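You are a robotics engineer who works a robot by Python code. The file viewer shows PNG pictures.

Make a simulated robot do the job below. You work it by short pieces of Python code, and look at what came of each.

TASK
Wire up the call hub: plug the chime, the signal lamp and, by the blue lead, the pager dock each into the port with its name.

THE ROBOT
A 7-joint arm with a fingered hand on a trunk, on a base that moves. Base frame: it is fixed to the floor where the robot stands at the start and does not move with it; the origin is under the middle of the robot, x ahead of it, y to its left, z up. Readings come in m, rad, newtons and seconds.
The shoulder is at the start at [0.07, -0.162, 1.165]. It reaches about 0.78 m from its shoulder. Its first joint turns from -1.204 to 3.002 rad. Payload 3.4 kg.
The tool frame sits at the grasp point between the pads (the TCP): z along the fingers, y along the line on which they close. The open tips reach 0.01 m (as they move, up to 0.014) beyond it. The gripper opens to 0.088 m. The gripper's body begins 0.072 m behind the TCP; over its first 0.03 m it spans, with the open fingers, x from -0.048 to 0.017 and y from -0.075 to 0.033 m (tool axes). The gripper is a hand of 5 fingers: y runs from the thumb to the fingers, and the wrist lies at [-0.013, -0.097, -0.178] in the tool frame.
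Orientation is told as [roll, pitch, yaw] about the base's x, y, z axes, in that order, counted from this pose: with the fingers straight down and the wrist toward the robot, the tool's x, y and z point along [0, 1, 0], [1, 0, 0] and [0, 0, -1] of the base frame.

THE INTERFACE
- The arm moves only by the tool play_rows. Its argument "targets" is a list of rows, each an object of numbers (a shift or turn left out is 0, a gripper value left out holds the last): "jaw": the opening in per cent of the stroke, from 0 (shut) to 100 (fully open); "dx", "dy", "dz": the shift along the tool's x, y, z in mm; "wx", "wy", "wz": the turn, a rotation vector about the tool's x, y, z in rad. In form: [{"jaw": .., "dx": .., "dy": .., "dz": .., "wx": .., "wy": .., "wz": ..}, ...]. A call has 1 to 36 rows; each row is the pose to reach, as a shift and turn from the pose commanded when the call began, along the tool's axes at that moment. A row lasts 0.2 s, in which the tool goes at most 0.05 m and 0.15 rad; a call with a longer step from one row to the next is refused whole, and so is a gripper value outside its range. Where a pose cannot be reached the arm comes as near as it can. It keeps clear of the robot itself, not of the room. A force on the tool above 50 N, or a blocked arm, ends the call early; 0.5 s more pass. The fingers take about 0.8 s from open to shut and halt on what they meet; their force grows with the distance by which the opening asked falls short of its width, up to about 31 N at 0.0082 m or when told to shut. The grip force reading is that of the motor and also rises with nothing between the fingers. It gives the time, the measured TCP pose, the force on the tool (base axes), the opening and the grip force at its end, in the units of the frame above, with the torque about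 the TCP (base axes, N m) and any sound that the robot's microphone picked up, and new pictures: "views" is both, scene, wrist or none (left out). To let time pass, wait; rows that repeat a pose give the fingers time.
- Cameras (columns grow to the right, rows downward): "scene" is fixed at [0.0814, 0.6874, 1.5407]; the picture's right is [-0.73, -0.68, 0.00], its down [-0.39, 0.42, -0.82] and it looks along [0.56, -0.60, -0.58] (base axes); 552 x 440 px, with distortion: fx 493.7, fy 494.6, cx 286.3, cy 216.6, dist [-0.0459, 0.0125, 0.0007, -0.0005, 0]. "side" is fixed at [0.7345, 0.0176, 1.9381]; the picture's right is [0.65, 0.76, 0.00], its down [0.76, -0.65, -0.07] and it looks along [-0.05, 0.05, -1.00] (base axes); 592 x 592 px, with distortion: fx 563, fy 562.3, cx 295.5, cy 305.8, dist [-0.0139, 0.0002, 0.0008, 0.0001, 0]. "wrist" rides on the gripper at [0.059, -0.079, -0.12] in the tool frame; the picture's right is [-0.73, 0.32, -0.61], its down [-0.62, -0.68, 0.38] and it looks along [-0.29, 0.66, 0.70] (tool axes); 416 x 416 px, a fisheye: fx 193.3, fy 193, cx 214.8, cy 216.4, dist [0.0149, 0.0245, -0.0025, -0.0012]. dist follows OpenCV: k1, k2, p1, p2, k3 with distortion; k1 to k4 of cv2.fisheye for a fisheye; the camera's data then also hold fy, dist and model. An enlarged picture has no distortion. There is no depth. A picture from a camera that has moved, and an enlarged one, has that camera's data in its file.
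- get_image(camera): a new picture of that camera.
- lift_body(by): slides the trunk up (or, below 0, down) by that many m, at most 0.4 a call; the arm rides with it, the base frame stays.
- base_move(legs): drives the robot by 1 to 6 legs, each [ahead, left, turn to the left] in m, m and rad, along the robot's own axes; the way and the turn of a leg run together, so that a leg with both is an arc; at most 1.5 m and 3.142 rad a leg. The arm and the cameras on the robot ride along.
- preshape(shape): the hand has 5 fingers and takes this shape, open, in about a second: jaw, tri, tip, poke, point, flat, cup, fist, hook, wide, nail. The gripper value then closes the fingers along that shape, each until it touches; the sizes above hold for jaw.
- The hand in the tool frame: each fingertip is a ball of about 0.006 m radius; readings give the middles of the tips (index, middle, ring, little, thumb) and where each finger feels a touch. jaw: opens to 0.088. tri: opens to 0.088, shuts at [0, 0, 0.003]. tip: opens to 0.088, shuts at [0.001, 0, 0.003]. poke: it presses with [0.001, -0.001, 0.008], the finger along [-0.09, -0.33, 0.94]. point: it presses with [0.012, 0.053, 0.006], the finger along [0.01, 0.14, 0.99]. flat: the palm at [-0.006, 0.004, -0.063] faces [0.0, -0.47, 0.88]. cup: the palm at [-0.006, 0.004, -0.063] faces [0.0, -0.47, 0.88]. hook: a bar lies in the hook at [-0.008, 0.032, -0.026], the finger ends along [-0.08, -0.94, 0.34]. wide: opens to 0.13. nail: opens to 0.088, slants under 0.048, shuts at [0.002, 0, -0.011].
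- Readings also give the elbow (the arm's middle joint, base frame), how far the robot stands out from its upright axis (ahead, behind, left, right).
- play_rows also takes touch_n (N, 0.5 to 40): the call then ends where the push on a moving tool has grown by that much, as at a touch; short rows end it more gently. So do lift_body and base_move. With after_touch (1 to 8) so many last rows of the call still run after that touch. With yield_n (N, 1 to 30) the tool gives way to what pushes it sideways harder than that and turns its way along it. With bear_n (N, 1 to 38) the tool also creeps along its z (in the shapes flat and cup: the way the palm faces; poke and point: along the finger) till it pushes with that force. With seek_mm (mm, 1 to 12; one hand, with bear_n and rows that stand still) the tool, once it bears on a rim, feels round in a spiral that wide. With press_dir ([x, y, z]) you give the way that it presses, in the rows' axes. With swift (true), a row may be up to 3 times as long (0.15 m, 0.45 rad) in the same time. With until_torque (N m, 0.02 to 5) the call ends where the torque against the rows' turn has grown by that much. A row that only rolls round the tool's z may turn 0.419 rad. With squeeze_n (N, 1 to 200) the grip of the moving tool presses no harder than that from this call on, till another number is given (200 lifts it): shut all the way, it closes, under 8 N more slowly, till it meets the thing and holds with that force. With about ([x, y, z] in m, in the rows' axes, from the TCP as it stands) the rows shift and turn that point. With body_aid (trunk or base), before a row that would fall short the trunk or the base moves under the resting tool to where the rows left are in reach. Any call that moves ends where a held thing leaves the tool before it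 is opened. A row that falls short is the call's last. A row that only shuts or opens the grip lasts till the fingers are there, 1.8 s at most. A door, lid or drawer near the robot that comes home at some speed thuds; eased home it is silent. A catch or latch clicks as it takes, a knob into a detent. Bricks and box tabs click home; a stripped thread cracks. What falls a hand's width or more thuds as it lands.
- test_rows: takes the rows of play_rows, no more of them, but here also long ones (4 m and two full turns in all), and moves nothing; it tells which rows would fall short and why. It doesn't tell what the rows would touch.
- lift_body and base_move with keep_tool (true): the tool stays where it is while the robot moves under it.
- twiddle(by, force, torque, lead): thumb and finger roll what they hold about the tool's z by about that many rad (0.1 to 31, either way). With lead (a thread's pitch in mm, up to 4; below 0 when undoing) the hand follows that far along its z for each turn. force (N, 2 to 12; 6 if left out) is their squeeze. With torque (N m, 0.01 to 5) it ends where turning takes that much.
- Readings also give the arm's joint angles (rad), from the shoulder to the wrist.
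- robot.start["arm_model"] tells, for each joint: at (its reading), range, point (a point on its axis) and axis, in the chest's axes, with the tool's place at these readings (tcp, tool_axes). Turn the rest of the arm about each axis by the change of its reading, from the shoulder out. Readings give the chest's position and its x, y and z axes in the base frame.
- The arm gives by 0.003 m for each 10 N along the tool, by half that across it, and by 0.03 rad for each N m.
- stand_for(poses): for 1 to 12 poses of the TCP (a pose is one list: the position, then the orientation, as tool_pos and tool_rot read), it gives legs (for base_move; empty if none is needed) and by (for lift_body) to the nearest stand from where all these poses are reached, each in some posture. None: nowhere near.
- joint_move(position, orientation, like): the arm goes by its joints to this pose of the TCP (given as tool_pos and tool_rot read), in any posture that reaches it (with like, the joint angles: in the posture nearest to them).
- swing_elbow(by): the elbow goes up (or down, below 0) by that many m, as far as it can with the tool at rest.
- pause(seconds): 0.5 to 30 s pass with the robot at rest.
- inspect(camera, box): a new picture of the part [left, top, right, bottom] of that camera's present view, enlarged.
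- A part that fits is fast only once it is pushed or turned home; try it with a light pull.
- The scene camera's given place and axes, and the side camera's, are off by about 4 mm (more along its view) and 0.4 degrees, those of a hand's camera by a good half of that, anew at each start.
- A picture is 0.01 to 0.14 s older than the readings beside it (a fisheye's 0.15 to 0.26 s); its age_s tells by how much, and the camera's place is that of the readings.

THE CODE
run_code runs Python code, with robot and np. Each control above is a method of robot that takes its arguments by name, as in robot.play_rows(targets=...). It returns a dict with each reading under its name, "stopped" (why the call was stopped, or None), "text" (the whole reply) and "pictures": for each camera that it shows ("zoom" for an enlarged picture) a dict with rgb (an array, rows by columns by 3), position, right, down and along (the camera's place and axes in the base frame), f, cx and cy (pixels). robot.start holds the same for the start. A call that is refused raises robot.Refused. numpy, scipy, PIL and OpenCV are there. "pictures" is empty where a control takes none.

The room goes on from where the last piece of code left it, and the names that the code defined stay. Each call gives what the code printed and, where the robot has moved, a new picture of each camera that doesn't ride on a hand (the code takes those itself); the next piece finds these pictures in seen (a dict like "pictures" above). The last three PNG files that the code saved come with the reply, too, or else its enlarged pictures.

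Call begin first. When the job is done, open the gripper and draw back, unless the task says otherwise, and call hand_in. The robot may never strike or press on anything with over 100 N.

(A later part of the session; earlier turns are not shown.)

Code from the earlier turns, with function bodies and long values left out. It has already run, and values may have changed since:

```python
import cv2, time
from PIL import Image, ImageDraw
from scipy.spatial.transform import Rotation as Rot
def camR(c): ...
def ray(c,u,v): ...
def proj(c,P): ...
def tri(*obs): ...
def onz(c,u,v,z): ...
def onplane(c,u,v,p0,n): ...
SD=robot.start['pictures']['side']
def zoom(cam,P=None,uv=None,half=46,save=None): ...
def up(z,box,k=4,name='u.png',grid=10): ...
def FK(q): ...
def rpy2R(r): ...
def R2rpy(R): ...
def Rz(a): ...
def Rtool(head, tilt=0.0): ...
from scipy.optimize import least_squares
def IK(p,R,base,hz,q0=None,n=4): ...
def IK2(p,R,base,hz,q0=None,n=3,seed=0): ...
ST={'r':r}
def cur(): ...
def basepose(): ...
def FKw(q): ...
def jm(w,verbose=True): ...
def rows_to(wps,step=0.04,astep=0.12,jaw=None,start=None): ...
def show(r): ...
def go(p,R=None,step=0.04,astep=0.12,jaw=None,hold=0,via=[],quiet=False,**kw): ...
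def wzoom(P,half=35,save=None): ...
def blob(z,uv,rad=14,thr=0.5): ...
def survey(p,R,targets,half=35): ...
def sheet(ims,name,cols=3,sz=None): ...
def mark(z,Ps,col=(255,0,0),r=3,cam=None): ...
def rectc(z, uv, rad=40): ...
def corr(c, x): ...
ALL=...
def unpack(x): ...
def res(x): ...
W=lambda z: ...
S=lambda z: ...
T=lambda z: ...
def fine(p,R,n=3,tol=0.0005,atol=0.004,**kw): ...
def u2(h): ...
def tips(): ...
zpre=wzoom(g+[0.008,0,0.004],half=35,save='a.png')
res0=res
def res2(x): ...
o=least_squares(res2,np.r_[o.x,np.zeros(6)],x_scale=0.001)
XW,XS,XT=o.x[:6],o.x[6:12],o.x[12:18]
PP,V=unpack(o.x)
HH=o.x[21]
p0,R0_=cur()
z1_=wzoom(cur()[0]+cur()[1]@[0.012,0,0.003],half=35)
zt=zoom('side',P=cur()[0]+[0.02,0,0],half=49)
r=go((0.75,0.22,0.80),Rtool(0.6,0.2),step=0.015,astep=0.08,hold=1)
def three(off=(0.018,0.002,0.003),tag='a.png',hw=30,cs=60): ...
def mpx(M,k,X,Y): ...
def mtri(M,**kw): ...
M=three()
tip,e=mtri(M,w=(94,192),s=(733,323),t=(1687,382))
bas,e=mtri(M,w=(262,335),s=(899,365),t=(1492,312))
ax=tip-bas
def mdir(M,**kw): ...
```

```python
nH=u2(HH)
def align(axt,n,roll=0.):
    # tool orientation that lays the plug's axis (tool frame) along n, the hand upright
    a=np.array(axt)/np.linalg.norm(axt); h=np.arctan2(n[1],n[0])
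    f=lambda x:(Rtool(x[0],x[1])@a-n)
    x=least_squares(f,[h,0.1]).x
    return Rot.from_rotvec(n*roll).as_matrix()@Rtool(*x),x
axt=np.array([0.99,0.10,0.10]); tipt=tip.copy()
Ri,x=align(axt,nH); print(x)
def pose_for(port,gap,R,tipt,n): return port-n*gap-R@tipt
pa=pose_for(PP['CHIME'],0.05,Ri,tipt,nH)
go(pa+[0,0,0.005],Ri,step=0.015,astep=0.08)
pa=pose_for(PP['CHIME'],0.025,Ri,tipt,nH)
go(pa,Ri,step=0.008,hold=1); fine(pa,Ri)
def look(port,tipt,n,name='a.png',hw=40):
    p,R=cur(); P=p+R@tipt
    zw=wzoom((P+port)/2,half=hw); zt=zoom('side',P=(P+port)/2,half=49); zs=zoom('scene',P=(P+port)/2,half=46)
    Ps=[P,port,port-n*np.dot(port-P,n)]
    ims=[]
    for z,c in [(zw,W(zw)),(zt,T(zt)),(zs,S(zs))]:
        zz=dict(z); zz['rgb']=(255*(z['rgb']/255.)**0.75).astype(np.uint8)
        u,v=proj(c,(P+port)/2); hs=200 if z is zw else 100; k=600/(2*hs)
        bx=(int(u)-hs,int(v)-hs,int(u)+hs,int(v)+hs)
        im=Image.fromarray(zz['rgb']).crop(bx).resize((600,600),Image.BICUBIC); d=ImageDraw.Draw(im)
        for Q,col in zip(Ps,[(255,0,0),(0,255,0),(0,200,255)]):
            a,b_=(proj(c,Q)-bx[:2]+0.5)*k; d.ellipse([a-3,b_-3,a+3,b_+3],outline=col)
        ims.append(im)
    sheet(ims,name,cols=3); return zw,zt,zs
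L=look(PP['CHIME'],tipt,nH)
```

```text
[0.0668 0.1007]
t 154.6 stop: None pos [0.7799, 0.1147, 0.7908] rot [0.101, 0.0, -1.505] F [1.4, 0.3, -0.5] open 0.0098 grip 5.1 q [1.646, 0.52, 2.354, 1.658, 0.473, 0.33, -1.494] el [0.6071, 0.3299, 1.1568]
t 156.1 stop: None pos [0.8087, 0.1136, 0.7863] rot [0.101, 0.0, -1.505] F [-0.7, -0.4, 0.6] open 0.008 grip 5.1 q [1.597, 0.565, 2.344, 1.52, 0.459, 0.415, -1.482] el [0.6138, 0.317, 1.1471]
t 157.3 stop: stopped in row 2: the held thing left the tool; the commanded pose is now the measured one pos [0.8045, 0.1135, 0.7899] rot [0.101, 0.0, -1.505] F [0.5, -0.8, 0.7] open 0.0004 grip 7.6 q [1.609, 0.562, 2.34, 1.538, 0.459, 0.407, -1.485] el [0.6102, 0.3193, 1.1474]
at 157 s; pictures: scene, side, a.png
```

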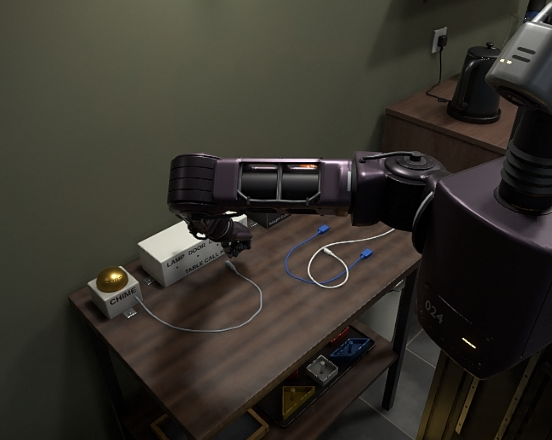

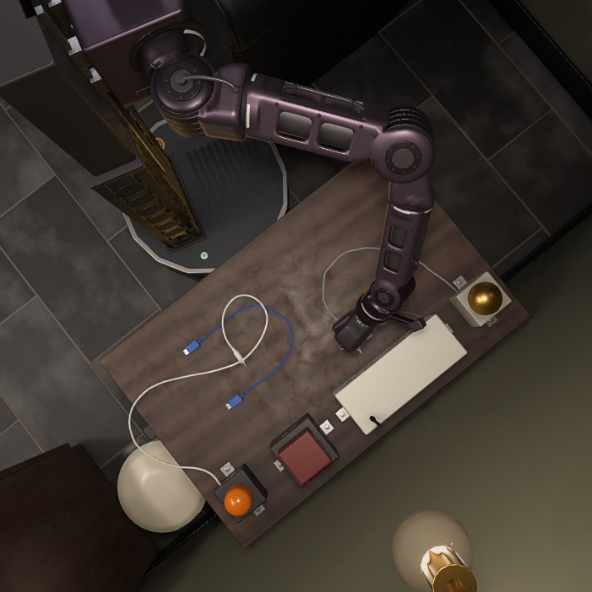

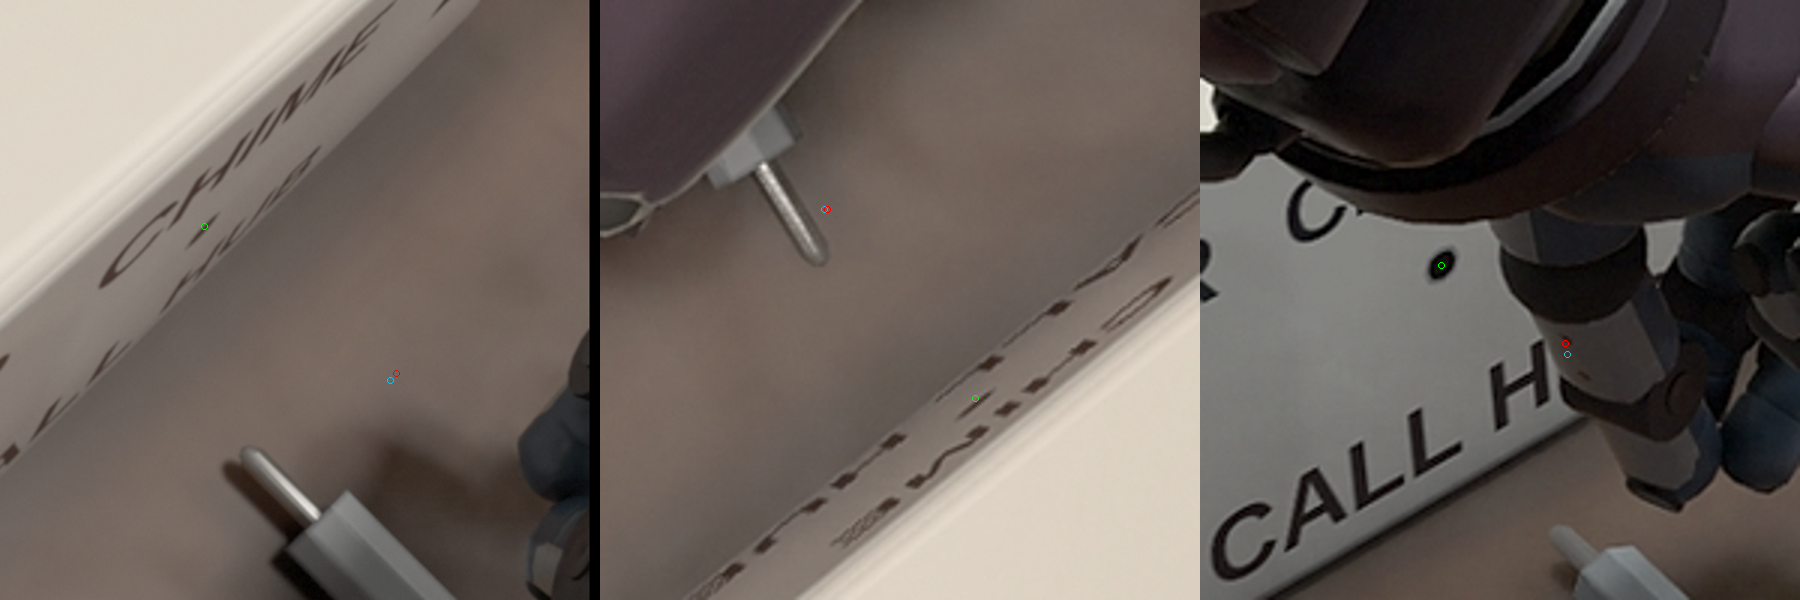

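```python
p0,_=cur()
r=go((0.77,0.13,0.83),Rtool(0.3,0.1),step=0.02,jaw=40)
r=robot.preshape(shape='nail'); ST['r']=r
r=robot.play_rows(targets=[{'jaw':26}]*3,squeeze_n=200); ST['r']=r; print(r['text'])
def threeP(P,tag='a.png',hw=30,cs=75):
    p,R=cur(); return three(off=R.T@(np.array(P)-p),tag=tag,hw=hw,cs=cs)
def wtri(M,**kw):
    t,e=mtri(M,**kw); p,R=M['tool']; return p+R@t,e
def mz(M,k,XY,z): return onz({'w':W,'s':S,'t':T}[k](M[k]),*mpx(M,k,*XY),z)
M=threeP((0.815,0.108,0.746),hw=35,cs=100)
```

```text
t 158.4 stop: None pos [0.7703, 0.1297, 0.8315] rot [0.102, 0.001, -1.269] F [0.8, -0.1, 0.0] open 0.0343 grip 0.1 q [1.836, 0.473, 2.314, 1.88, 0.367, 0.099, -1.644] el [0.5951, 0.336, 1.2113]
t: 161.8
tool_pos: [0.7704, 0.1298, 0.8311]
tool_rot: [0.1, 0.001, -1.271]
contact_force: [0.3, 0.1, 0.9]
mean force: [0.05, 0.07, -0.05]
moment: [0.0, 0.01, 0.04]
opening: 0.0238
grip_force: 0.0
shape: nail
fingertips: [[0.0013, 0.0182, -0.0107], [-0.0088, -0.003, -0.0382], [-0.0205, -0.0067, -0.0466], [-0.0311, -0.0077, -0.0515], [0.002, -0.0182, -0.012]]
joint angles: [1.834, 0.473, 2.314, 1.878, 0.367, 0.101, -1.642]
elbow: [0.5951, 0.336, 1.2113]
joints allow a turn about the tool's z of: [4.887, -4.014]
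trunk travel left (down, up): [-0.646, 0.294]
robot x, y, heading: [0.1918, 0.1097, 1.284]
stands out: [0.407, 0.261, 0.261, 0.581]
chest position: [0.1944, 0.1094, 1.1608]
chest axes: [[0.2889, 0.9574, -0.0005], [-0.9573, 0.2889, 0.0022], [0.0022, -0.0002, 1.0]]
at 162 s; pictures: scene, side, a.png
```

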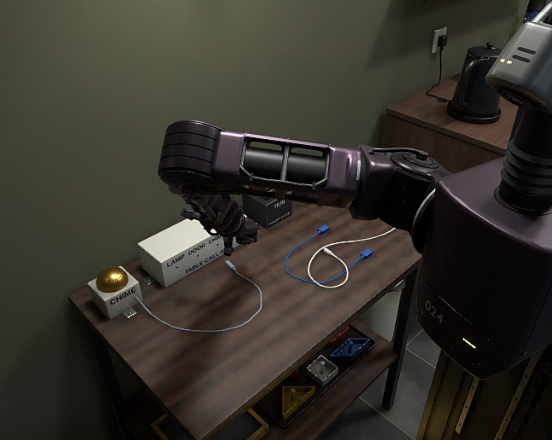

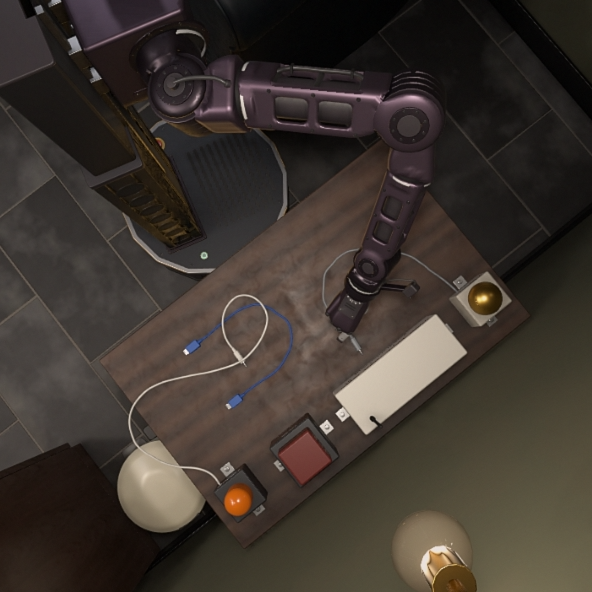

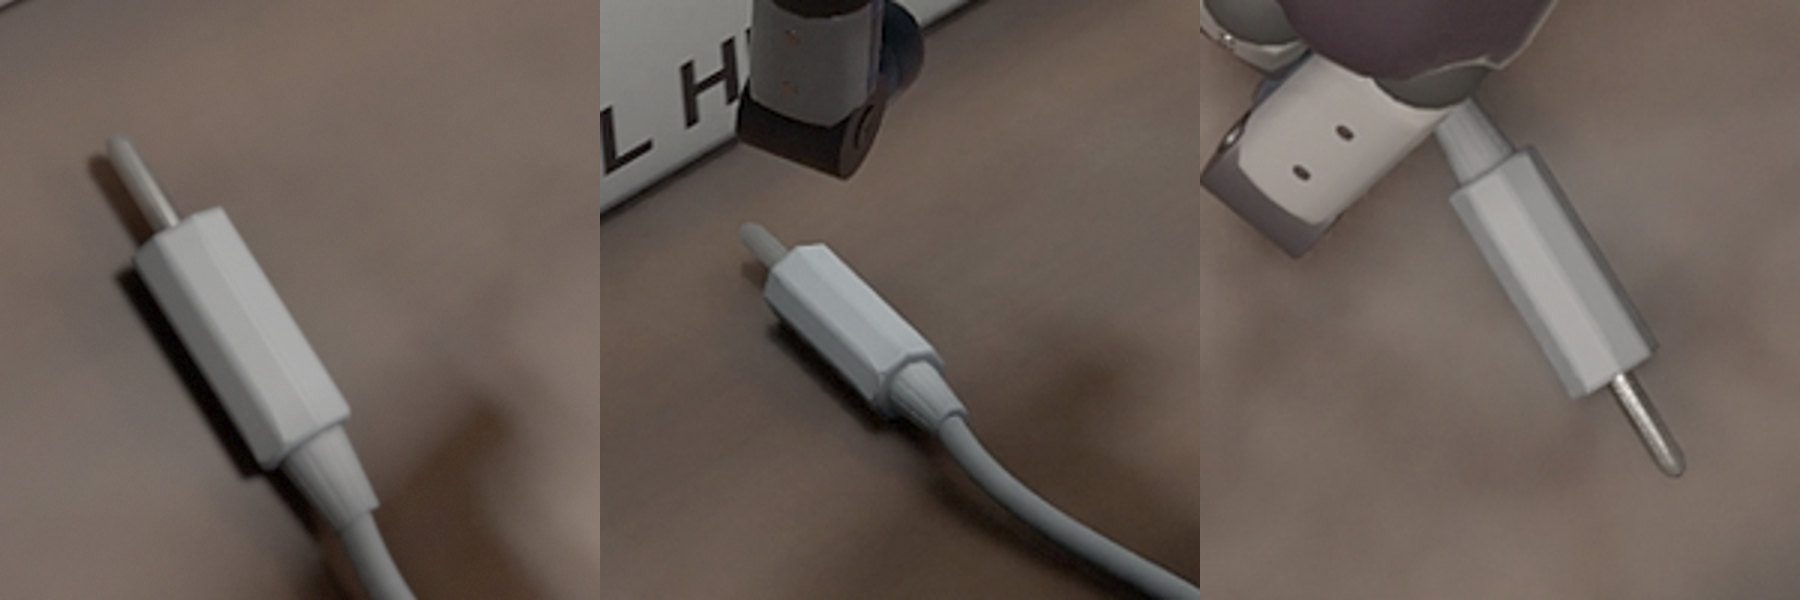

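```python
tp,e=wtri(M,w=(115,136),s=(743,226),t=(1680,475)); print(tp,e)
bt,e=wtri(M,w=(357,518),s=(954,421)); print(bt,e)
print(mz(M,'t',(1492,175),0.746), mz(M,'w',(115,136),0.746), mz(M,'w',(357,518),0.746))
d=tp-bt; hd=np.arctan2(d[1],d[0]); print(hd)
g=tp-0.028*u2(hd); Rg=Rtool(hd,0.0)
ft=np.array(ST['r']['fingertips']); mid=(ft[0]+ft[4])/2; print(mid)
pg=g-Rg@np.array([mid[0],mid[1],0]); pg[2]=0.741+0.018
go(pg+[0,0,0.02],Rg,step=0.02); go(pg,Rg,step=0.008,hold=1); fine(pg,Rg)
print(tips())
M=threeP(g,hw=35,cs=100)
```

```text
[0.8436 0.111  0.7445] [0.9, 0.4, 0.5]
[0.7919 0.1192 0.7452] [0.3, 0.3]
[0.8032 0.1169 0.746 ] [0.8423 0.1119 0.746 ] [0.7919 0.12   0.746 ]
-0.15745479287602865
[ 0.0016  0.     -0.0113]
t 163.3 stop: None pos [0.8147, 0.1159, 0.7787] rot [-0.001, 0.001, -1.728] F [0.1, 0.8, 0.3] open 0.0238 grip 0.1 q [1.497, 0.649, 2.354, 1.229, 0.461, 0.805, -1.339] el [0.6278, 0.2904, 1.1246]
t 164.1 stop: None pos [0.8165, 0.1144, 0.7575] rot [-0.001, -0.001, -1.728] F [0.2, -0.1, -0.6] open 0.0238 grip 0.1 q [1.408, 0.644, 2.374, 1.171, 0.527, 0.822, -1.344] el [0.6233, 0.2903, 1.1004]
t 166.1 stop: None pos [0.8131, 0.118, 0.7595] rot [-0.003, 0.002, -1.728] F [0.0, 0.1, 0.5] open 0.0238 grip 0.1 q [1.421, 0.639, 2.368, 1.18, 0.525, 0.824, -1.346] el [0.6236, 0.2937, 1.1025]
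[[0.8116 0.0998 0.7702]
 [0.805  0.1222 0.7977]
 [0.794  0.1277 0.8062]
 [0.7837 0.1303 0.8111]
 [0.818  0.1356 0.7715]]
at 166 s; pictures: scene, side, a.png
```

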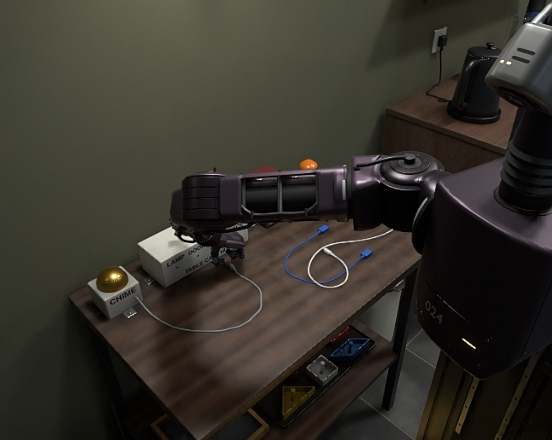

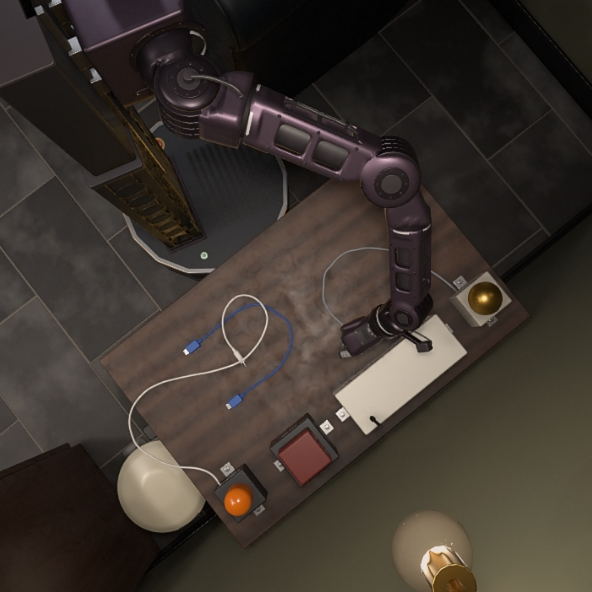

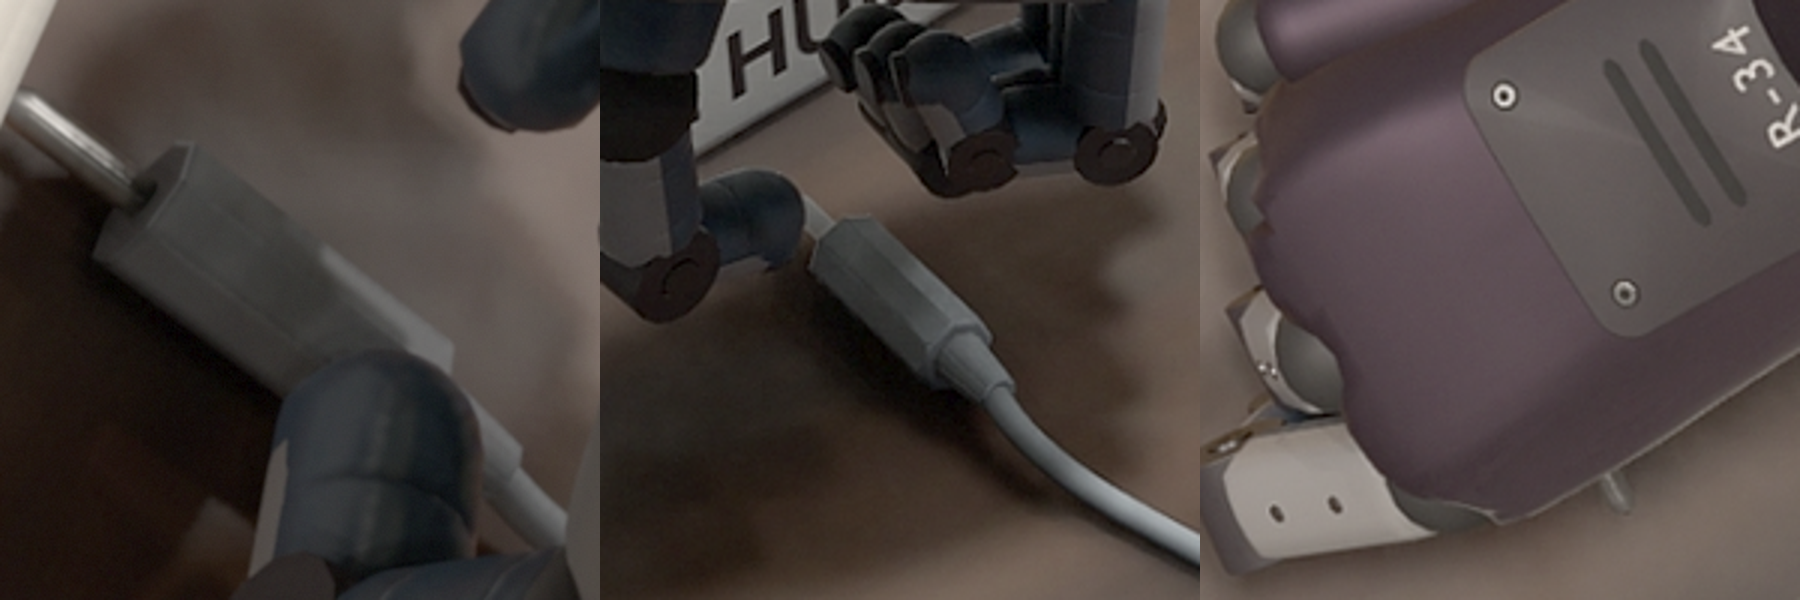

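```python
def rel(d,n=1,hold=1,w=None,quiet=False,jaw=None,**kw):
    p,R=cur(); dd=R.T@np.array(d,float)*1000; ww=np.zeros(3) if w is None else R.T@np.array(w,float)
    rows=[dict(dx=float(dd[0]*k/n),dy=float(dd[1]*k/n),dz=float(dd[2]*k/n),wx=float(ww[0]*k/n),wy=float(ww[1]*k/n),wz=float(ww[2]*k/n)) for k in range(1,n+1)]
    if jaw is not None:
        for x in rows: x['jaw']=jaw
    rows+=[rows[-1]]*hold
    r=robot.play_rows(targets=rows,**kw); ST['r']=r
    if not quiet: print('d',(np.array(d)*1000).round(1),'got',((np.array(r['tool_pos'])-p)*1000).round(1),'pos',r['tool_pos'],'F',r.get('mean force',r['contact_force']),'open',r['opening'],r['grip_force'],r['stopped'])
    return r
print(pg)
r=robot.pause(seconds=1.5); ST['r']=r; print(r['tool_pos'])
rel([0,0,0],hold=3)
rel([0,-0.001,0],hold=4)
rel([0,-0.001,0],hold=4)
r=robot.pause(seconds=1.5); ST['r']=r; print(r['tool_pos'])
rel([0.001,0,0],hold=4)
rel([0,0,0.002],hold=4)
rel([0,0,-0.002],hold=4)
r=robot.pause(seconds=1.5); ST['r']=r; print(r['tool_pos'])
```

```text
[0.8143 0.1157 0.759 ]
[0.8132, 0.1177, 0.7594]
d [0 0 0] got [0. 0. 0.] pos [0.8132, 0.1177, 0.7594] F [-0.2, -0.31, 0.02] open 0.0238 0.1 None
d [ 0. -1.  0.] got [ 0.6 -0.9  0.4] pos [0.8138, 0.1168, 0.7598] F [-0.02, -0.03, -0.07] open 0.0238 0.0 None
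d [ 0. -1.  0.] got [ 0.6 -3.   0.1] pos [0.8144, 0.1138, 0.7599] F [0.04, 0.09, 0.08] open 0.0238 0.1 None
[0.8144, 0.1138, 0.7599]
d [1. 0. 0.] got [-1.4  0.4  1.1] pos [0.813, 0.1142, 0.761] F [0.2, -0.01, 0.21] open 0.0238 0.0 None
d [0. 0. 2.] got [2.4 0.3 0.8] pos [0.8154, 0.1145, 0.7618] F [-0.08, -0.03, 0.0] open 0.0238 0.1 None
d [ 0.  0. -2.] got [ 0.5  1.  -2.6] pos [0.8159, 0.1155, 0.7592] F [-0.08, 0.16, -0.36] open 0.0238 0.1 None
[0.8159, 0.1155, 0.7592]
at 177 s; pictures: scene, side
```

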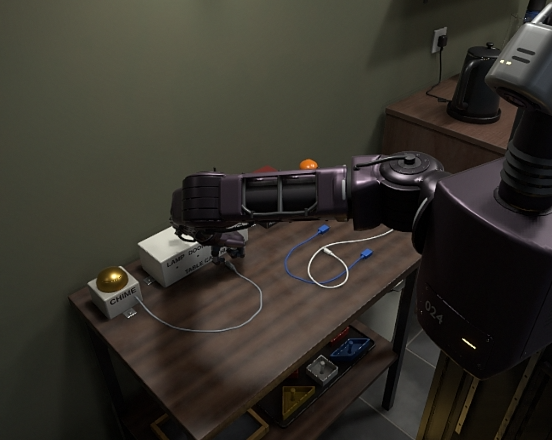

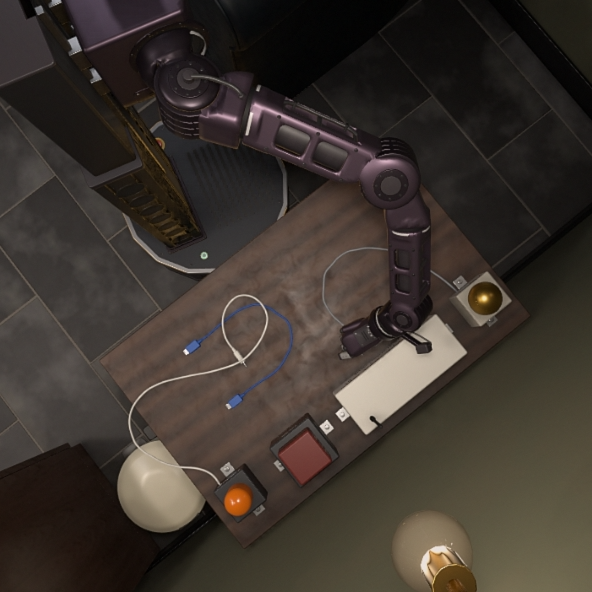

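```python
uv0=proj(SD,cur()[0]+[0,0.02,0.1])
def handpx(ref=None):
    z=zoom('side',uv=uv0,half=49); g=cv2.cvtColor(z['rgb'],cv2.COLOR_RGB2GRAY).astype(np.float32)
    if ref is None: return z,g
    t=ref[246:346,246:346]; m=cv2.matchTemplate(g[226:366,226:366],t,cv2.TM_CCOEFF_NORMED)
    y,x=np.unravel_index(m.argmax(),m.shape)
    sx=(m[y,x-1]-m[y,x+1])/(2*(m[y,x-1]-2*m[y,x]+m[y,x+1])); sy=(m[y-1,x]-m[y+1,x])/(2*(m[y-1,x]-2*m[y,x]+m[y+1,x]))
    return (onz(z,296+x-20+sx,296+y-20+sy,0.86)-onz(z,296,296,0.86))*1000
z,ref=handpx(); pS=cur()[0]; tot=np.zeros(3); wS=robot.get_image(camera='wrist')['pictures']['wrist']['position']
for d in [(-0.001,0,0),(0,0.001,0),(0.001,0,0),(0,-0.001,0),(-0.002,0,0),(0.002,0,0),(0,0.002,0),(0,-0.002,0)]:
    rel(d,hold=3,quiet=True); tot+=d
    wp=robot.get_image(camera='wrist')['pictures']['wrist']['position']
    print('cmd',(tot*1000).round(1),'read',((cur()[0]-pS)*1000).round(1),'cam',((wp-wS)*1000).round(1),'seen',handpx(ref).round(2)[:2])
```

```text
cmd [-1.  0.  0.] read [-1.3 -1.   1.5] cam [-1.3  0.6 -0.4] seen [-0.85  0.24]
cmd [-1.  1.  0.] read [-1.2 -0.9  1.5] cam [-1.2  0.6 -0.4] seen [-0.78  0.26]
cmd [0. 1. 0.] read [-0.6  0.2  1.1] cam [-0.7  1.4 -0.3] seen [-0.4   1.19]
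cmd [0. 0. 0.] read [-0.5 -1.   2. ] cam [-1.6  0.3  0.2] seen [-0.08 -0.24]
cmd [-2.  0.  0.] read [-4.1 -1.3  0.3] cam [-4.1  0.4  0. ] seen [-3.   -0.71]
cmd [0. 0. 0.] read [-0.6 -0.8  0.5] cam [-0.3  0.2  1.1] seen [ 0.36 -0.48]
cmd [0. 2. 0.] read [-0.4 -0.2  0.4] cam [-0.8  1.9 -0.6] seen [0.13 1.61]
cmd [0. 0. 0.] read [ 1.  -1.5  0.9] cam [ 0.5 -0.2 -0.3] seen [ 0.41 -0.58]
at 184 s; pictures: scene, side, 216_zoom.png, 219_zoom.png, 222_zoom.png
```

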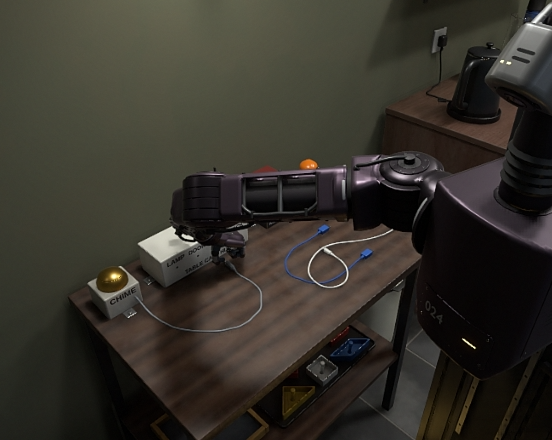

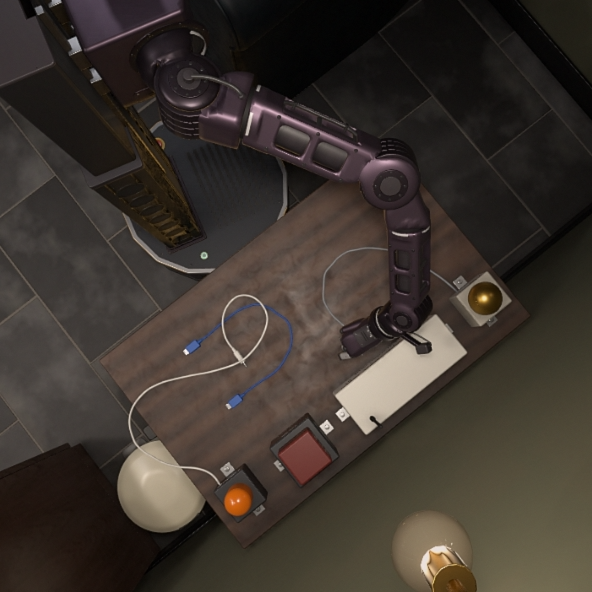

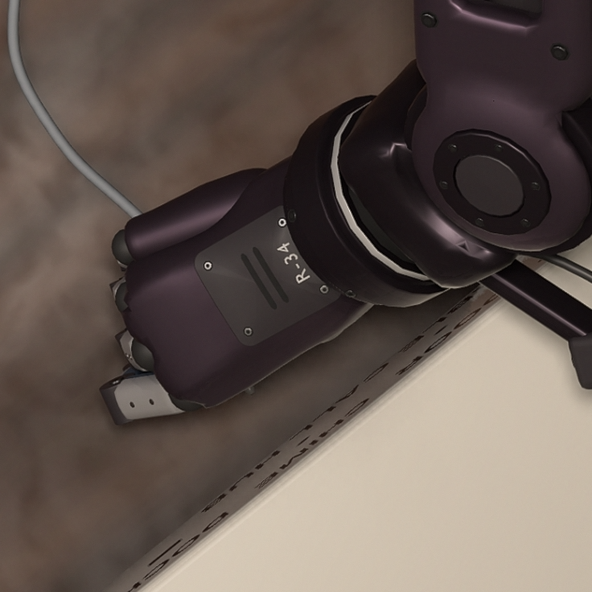

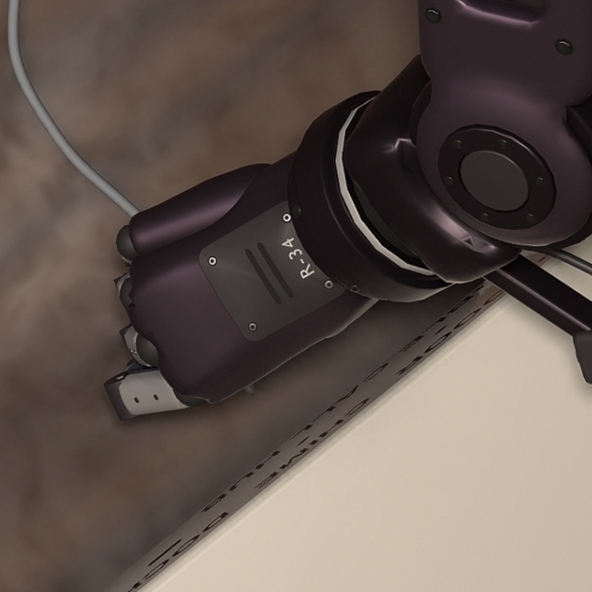

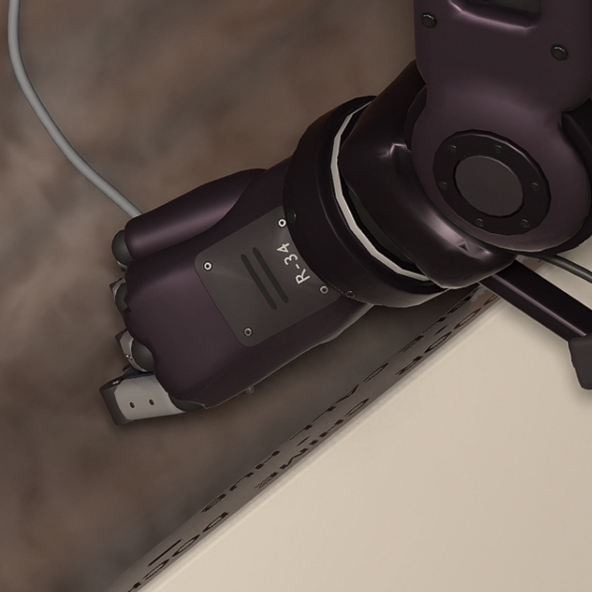

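```python
EST={'p':np.array([0.8153,0.1143,0.7602]),'R':rpy2R(ST['r']['tool_rot']),'var':0.1}
def meas(r): return np.array(r['tool_pos']),rpy2R(r['tool_rot'])
def cur(): return EST['p'].copy(),EST['R'].copy()
def reset(r):
    ST['r']=r; EST['p'],EST['R']=meas(r); EST['var']=0.4
def play(rows,**kw):
    r=robot.play_rows(targets=rows,**kw); ST['r']=r
    if r['stopped'] or 'bear_n' in kw or 'yield_n' in kw or 'short' in r['text']: reset(r); return r
    L=rows[-1]; d=np.array([L.get(k,0) for k in('dx','dy','dz')])/1000; w=np.array([L.get(k,0) for k in('wx','wy','wz')])
    p=EST['p']+EST['R']@d; R=EST['R']@Rot.from_rotvec(w).as_matrix(); pm,Rm=meas(r)
    mv=np.linalg.norm(d)+0.1*np.linalg.norm(w)
    if mv>0:
        EST['var']+=0.03+min(mv/0.1,1)*0.4; K=EST['var']/(EST['var']+0.5); EST['var']*=1-K
        if np.linalg.norm(pm-p)>0.004: K=1
        p=p+K*(pm-p); R=Rot.from_rotvec(K*Rot.from_matrix(Rm@R.T).as_rotvec()).as_matrix()@R
    EST['p'],EST['R']=p,R
    return r
def show(r):
    print('t',r['t'],'stop:',r['stopped'],'est',EST['p'],'pos',r['tool_pos'],'rot',r['tool_rot'],'F',r.get('mean force',r['contact_force']),'M',r['moment'],'open',r['opening'],'grip',r['grip_force'],'touch',r.get('touch'))
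def go(p,R=None,step=0.04,astep=0.12,jaw=None,hold=0,via=[],quiet=False,**kw):
    rows=rows_to(list(via)+[(p,R)],step,astep,jaw); rows+=[rows[-1]]*hold
    assert len(rows)<=36,len(rows)
    r=play(rows,**kw)
    if not quiet: show(r)
    return r
def rel(d,step=0.01,**kw): return go(cur()[0]+np.array(d),None,step=step,**kw)
go([pg[0],pg[1],0.752],Rg,step=0.004,hold=1)
r=go([pg[0],pg[1],0.733],Rg,step=0.001,touch_n=2.0)
print(tips())
M=threeP(g,hw=35,cs=100)
```

```text
t 185.3 stop: None est [0.8146 0.1156 0.7521] pos [0.8155, 0.1154, 0.7526] rot [-0.003, 0.0, -1.726] F [-0.2, -0.2, -0.6] M [-0.04, 0.02, 0.0] open 0.0238 grip 0.0 touch None
t 190.1 stop: stopped in row 20: the force on the tool changed by as much as was asked; the commanded pose now lies on the row's line, as far along as the tool got est [0.8142 0.1154 0.7356] pos [0.8142, 0.1154, 0.7356] rot [0.004, -0.005, -1.728] F [-0.1, -0.2, 0.9] M [-0.02, 0.03, 0.0] open 0.0227 grip 0.1 touch [[0.0045, 0.0141, -0.004], None, None, None, None]
[[0.8134 0.0979 0.7455]
 [0.8059 0.12   0.7737]
 [0.7949 0.1255 0.7821]
 [0.7845 0.1282 0.7869]
 [0.8177 0.1333 0.7476]]
at 190 s; pictures: scene, side, a.png
```

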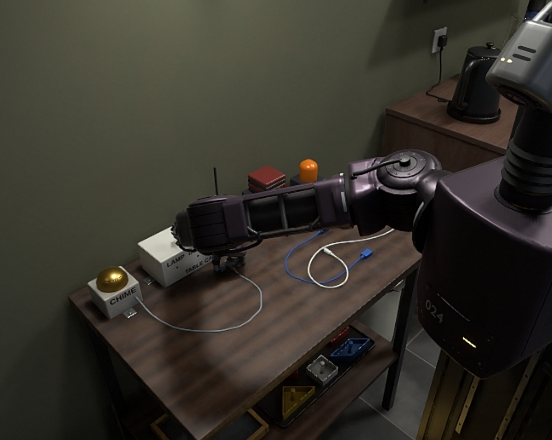

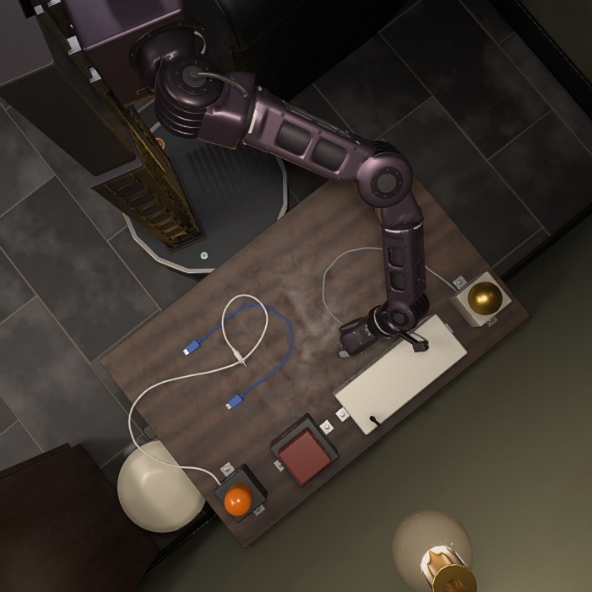

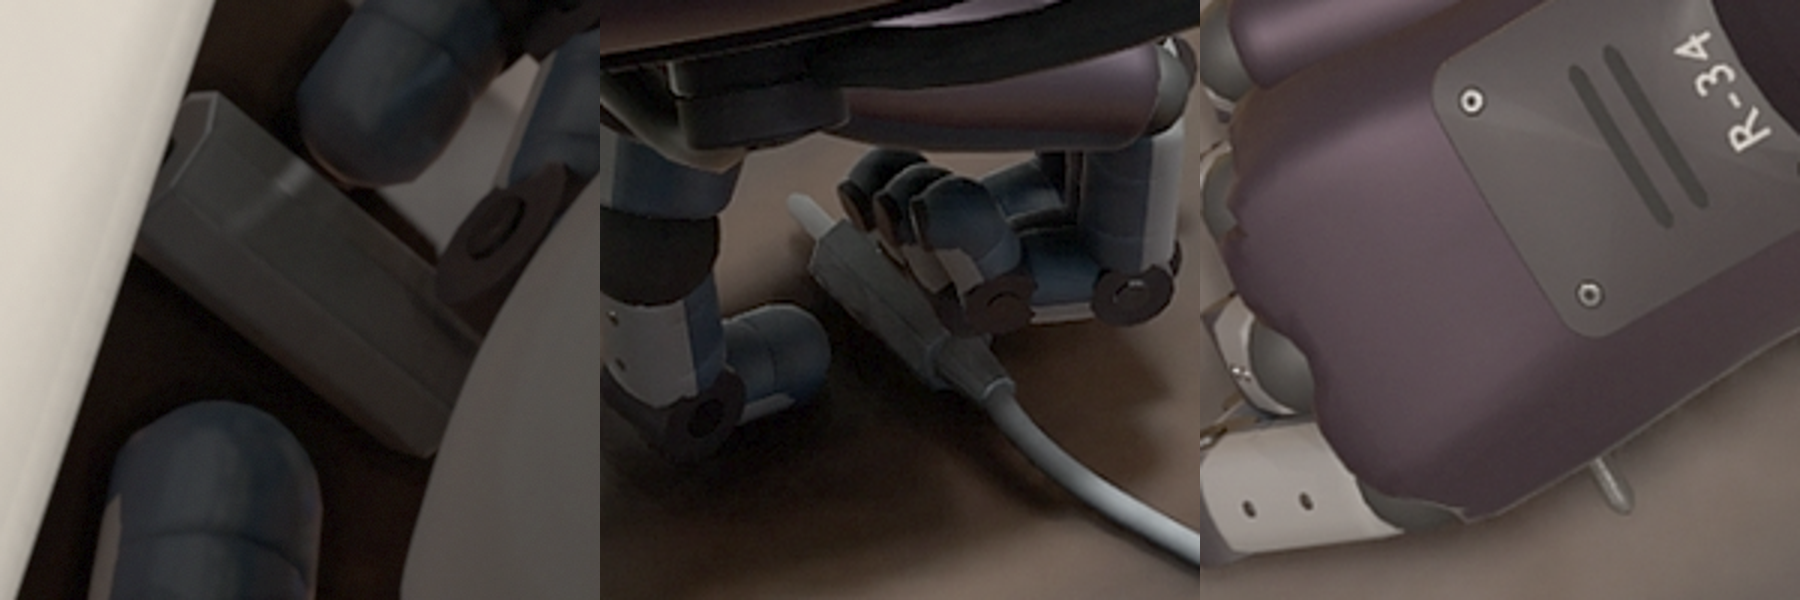

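```python
r=play([{}]*4,bear_n=3); show(r)
r=play([{'jaw':0}]*6,bear_n=3,squeeze_n=5); show(r); print(r['fingertips'])
r=rel([0,0,0.024],step=0.008,hold=1); print(r['fingertips'])
M=three(off=(0.012,0,-0.011),hw=35,cs=100)
```

```text
t 191.3 stop: None est [0.8146 0.1154 0.7353] pos [0.8146, 0.1154, 0.7353] rot [0.004, -0.005, -1.729] F [-0.33, -0.25, 2.27] M [-0.03, -0.01, 0.02] open 0.0227 grip 0.0 touch [[0.0047, 0.0136, -0.0043], None, None, None, None]
t 193.9 stop: None est [0.8146 0.1162 0.7355] pos [0.8146, 0.1162, 0.7355] rot [0.004, -0.004, -1.728] F [-0.63, 0.13, 3.41] M [-0.01, -0.02, 0.01] open 0.0066 grip 5.2 touch [[0.0051, 0.0038, -0.008], None, None, None, [0.0024, -0.0091, -0.0111]]
[[0.0042, 0.006, -0.0105], [-0.0075, -0.0021, -0.048], [-0.0209, -0.0051, -0.0531], [-0.0311, -0.0055, -0.0585], [0.002, -0.0143, -0.0117]]
t 195.4 stop: None est [0.8141 0.1161 0.7589] pos [0.8136, 0.1161, 0.7584] rot [0.004, -0.004, -1.728] F [-0.4, -0.2, -0.4] M [-0.01, 0.01, 0.02] open 0.0062 grip 5.0 touch [[0.0029, 0.0032, -0.0101], None, None, None, [0.0034, -0.0089, -0.0107]]
[[0.0046, 0.0066, -0.0109], [-0.0075, -0.0021, -0.048], [-0.0209, -0.0051, -0.0531], [-0.0311, -0.0055, -0.0585], [0.002, -0.0143, -0.0117]]
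at 195 s; pictures: scene, side, a.png
```

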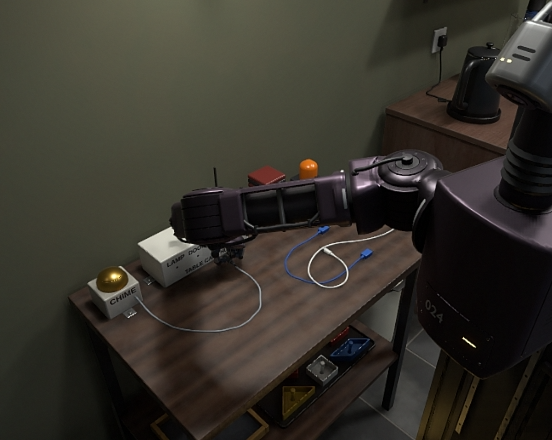

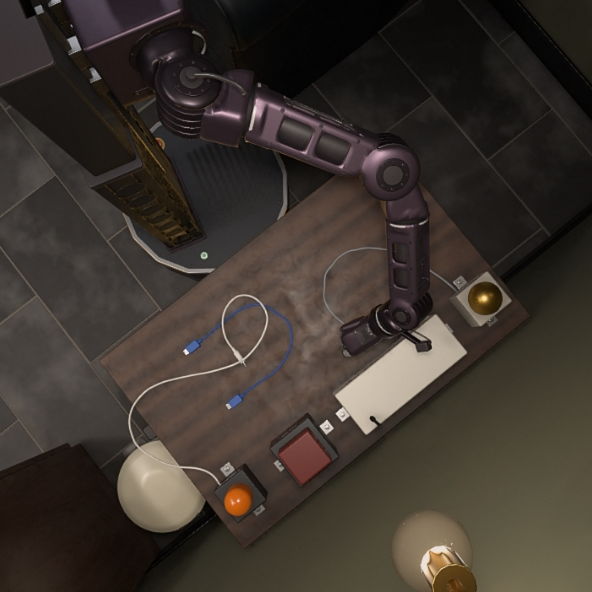

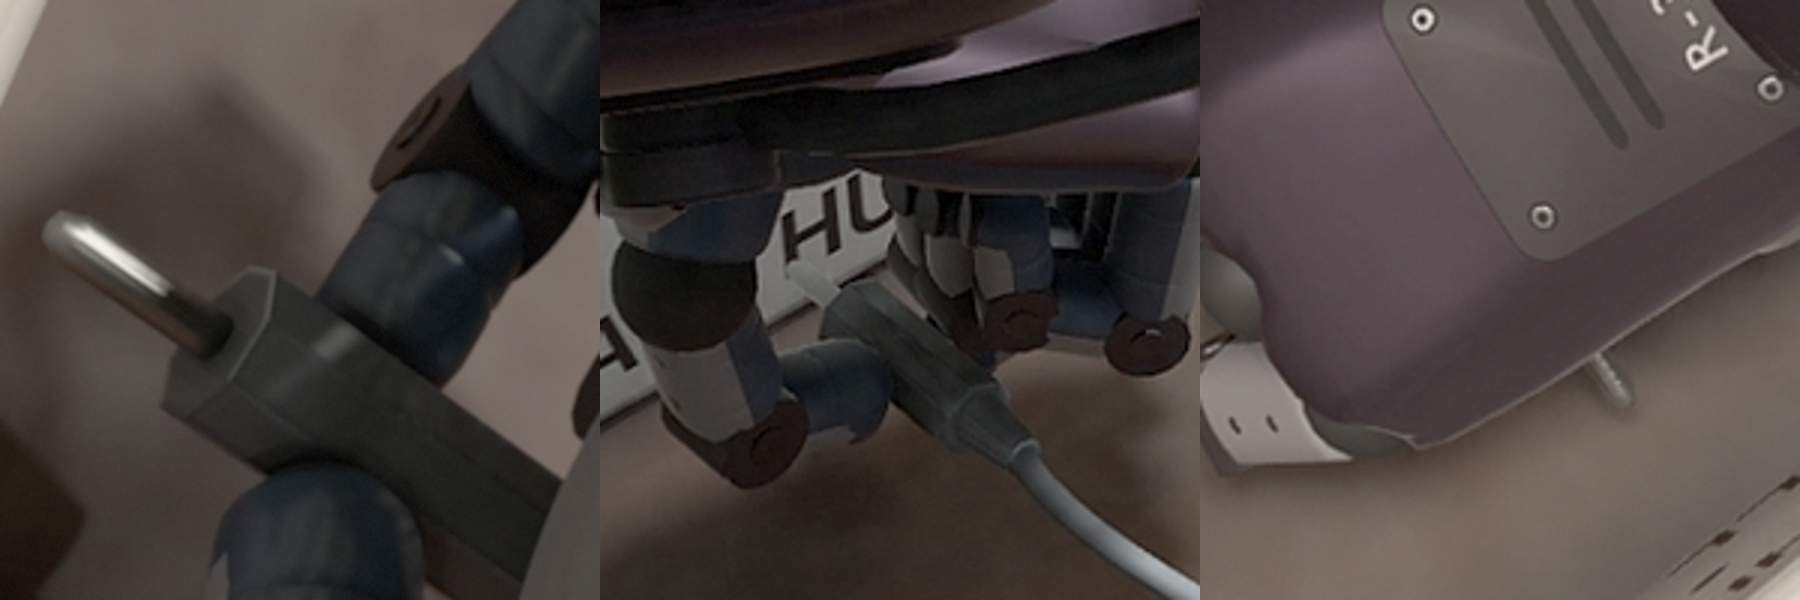

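```python
tipt,e=mtri(M,w=(48,222),s=(787,262),t=(1628,408)); print(tipt,e)
print(mdir(M,w=((48,222),(215,335)),s=((787,262),(1020,460)),t=((1628,408),(1598,360))))
r=robot.pause(seconds=4); ST['r']=r; show(r)
M=three(off=(0.012,0,-0.011),hw=35,cs=100)
```

```text
[ 0.0298 -0.0066 -0.0097] [0.4, 0.5, 0.6]
(array([ 0.9963, -0.013 ,  0.0852]), array([1.6469, 0.536 , 0.0163]))
t 199.4 stop: None est [0.8141 0.1161 0.7589] pos [0.8135, 0.1162, 0.7582] rot [0.004, -0.004, -1.728] F [-0.06, 0.02, -0.16] M [0.01, -0.01, 0.02] open 0.0062 grip 4.6 touch [[0.0034, 0.0022, -0.0114], None, None, None, [0.0019, -0.0082, -0.0106]]
at 199 s; pictures: scene, side, a.png
```

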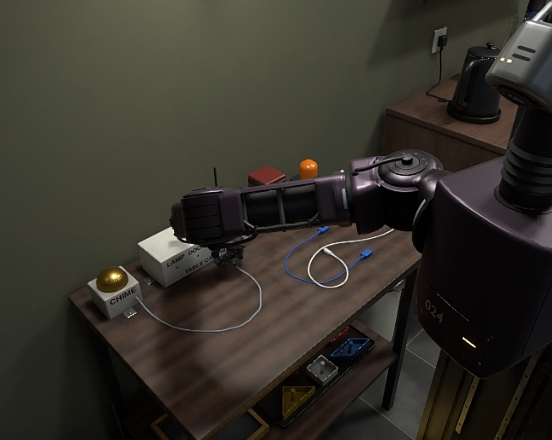

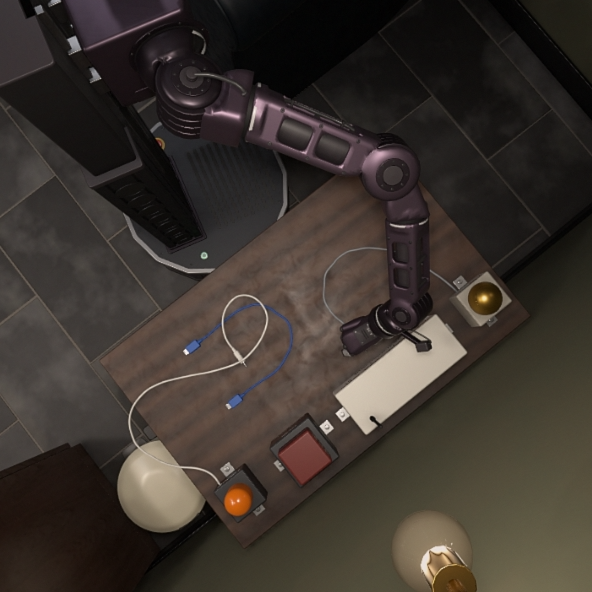

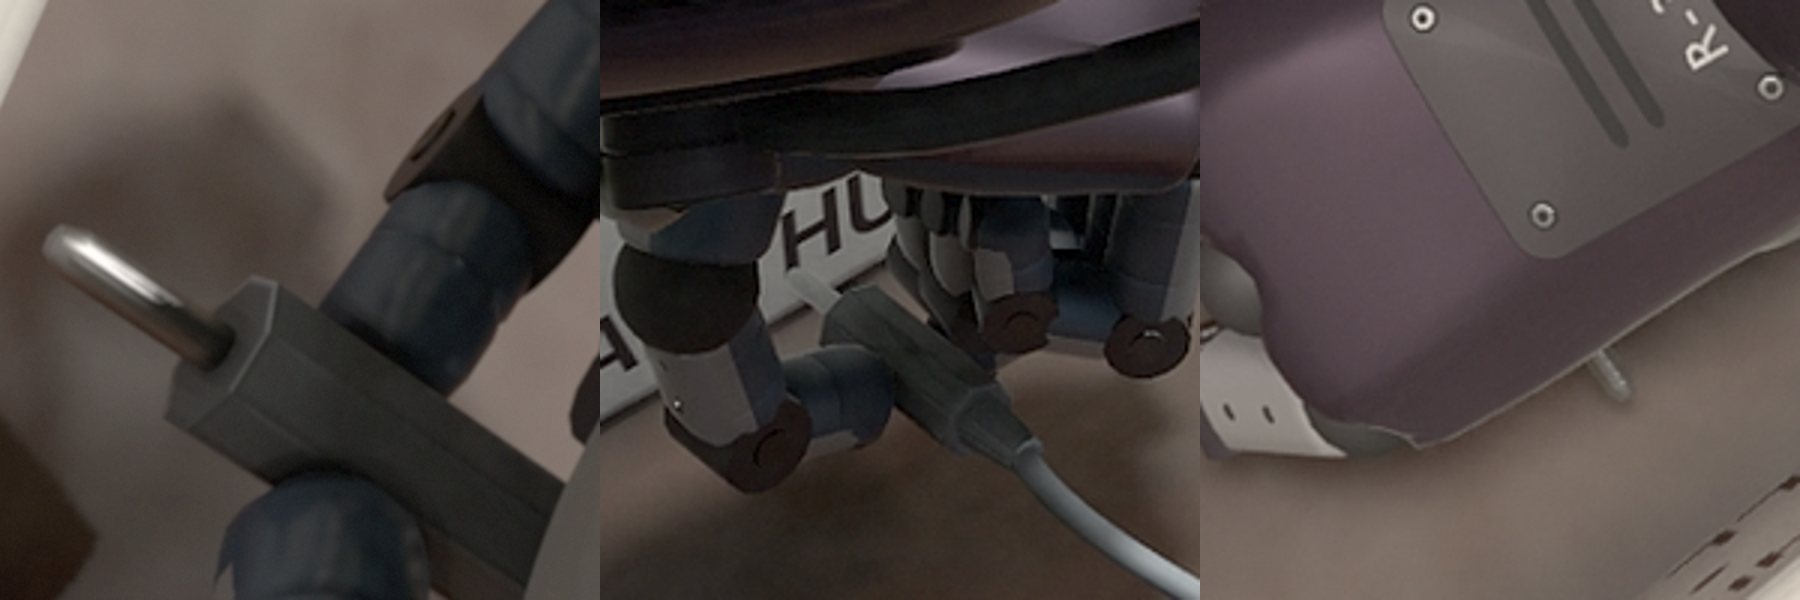

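```python
axt=np.array([0.997,-0.03,0.07]); tipt=np.array([0.0293,-0.0062,-0.0093])
Ri,x=align(axt,nH); print(x)
r=play([{'jaw':0}]*2,squeeze_n=8); show(r)
pa=pose_for(PP['CHIME'],0.010,Ri,tipt,nH)
go(pa,Ri,step=0.005,astep=0.04,hold=2); print(ST['r']['fingertips'])
def look(port,tipt,n,name='a.png',hw=40,hs=60):
    p,R=cur(); P=p+R@tipt; Cn=(P+port)/2
    zw=wzoom(p+R@(tipt*[0.6,1,1]),half=hw); zt=zoom('side',P=Cn,half=49); zs=zoom('scene',P=Cn,half=46)
    M={'w':zw,'s':zs,'t':zt,'tool':(p,R),'box':{}}
    Ps=[P,port,port-n*np.dot(port-P,n)]
    ims=[]
    for key,z,c in [('w',zw,W(zw)),('s',zs,S(zs)),('t',zt,T(zt))]:
        g=(255*(z['rgb']/255.)**0.7).astype(np.uint8)
        u,v=proj(c,Cn) if key!='w' else (208,208); h=200 if key=='w' else hs; k=600/(2*h)
        bx=(int(u)-h,int(v)-h,int(u)+h,int(v)+h); M['box'][key]=(bx,k)
        im=Image.fromarray(g).crop(bx).resize((600,600),Image.BICUBIC); d=ImageDraw.Draw(im)
        for Q,col in zip(Ps,[(255,0,0),(0,255,0),(0,200,255)]):
            a,b_=(proj(c,Q)-bx[:2]+0.5)*k-0.5; d.ellipse([a-3,b_-3,a+3,b_+3],outline=col)
        ims.append(im)
    sheet(ims,name,cols=3); return M
M=look(PP['CHIME'],tipt,nH)
```

```text
[-0.0633  0.0701]
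t 200.1 stop: None est [0.8141 0.1161 0.7589] pos [0.8135, 0.1162, 0.7582] rot [0.004, -0.004, -1.728] F [-0.08, -0.13, -0.04] M [0.0, 0.0, -0.04] open 0.0052 grip 7.8 touch [[0.0013, 0.0017, -0.0098], None, None, None, [0.001, -0.0104, -0.0111]]
t 201.4 stop: None est [0.825  0.1067 0.7686] pos [0.8256, 0.1062, 0.7681] rot [0.071, 0.002, -1.638] F [0.13, -0.13, -0.49] M [-0.04, 0.0, 0.01] open 0.005 grip 8.0 touch [[0.0024, 0.0022, -0.0112], None, None, None, [0.0019, -0.0098, -0.0102]]
[[0.0028, 0.0049, -0.0111], [-0.007, -0.0009, -0.0508], [-0.0212, -0.0045, -0.0552], [-0.0313, -0.0036, -0.0583], [0.0003, -0.014, -0.0109]]
at 201 s; pictures: scene, side, a.png
```

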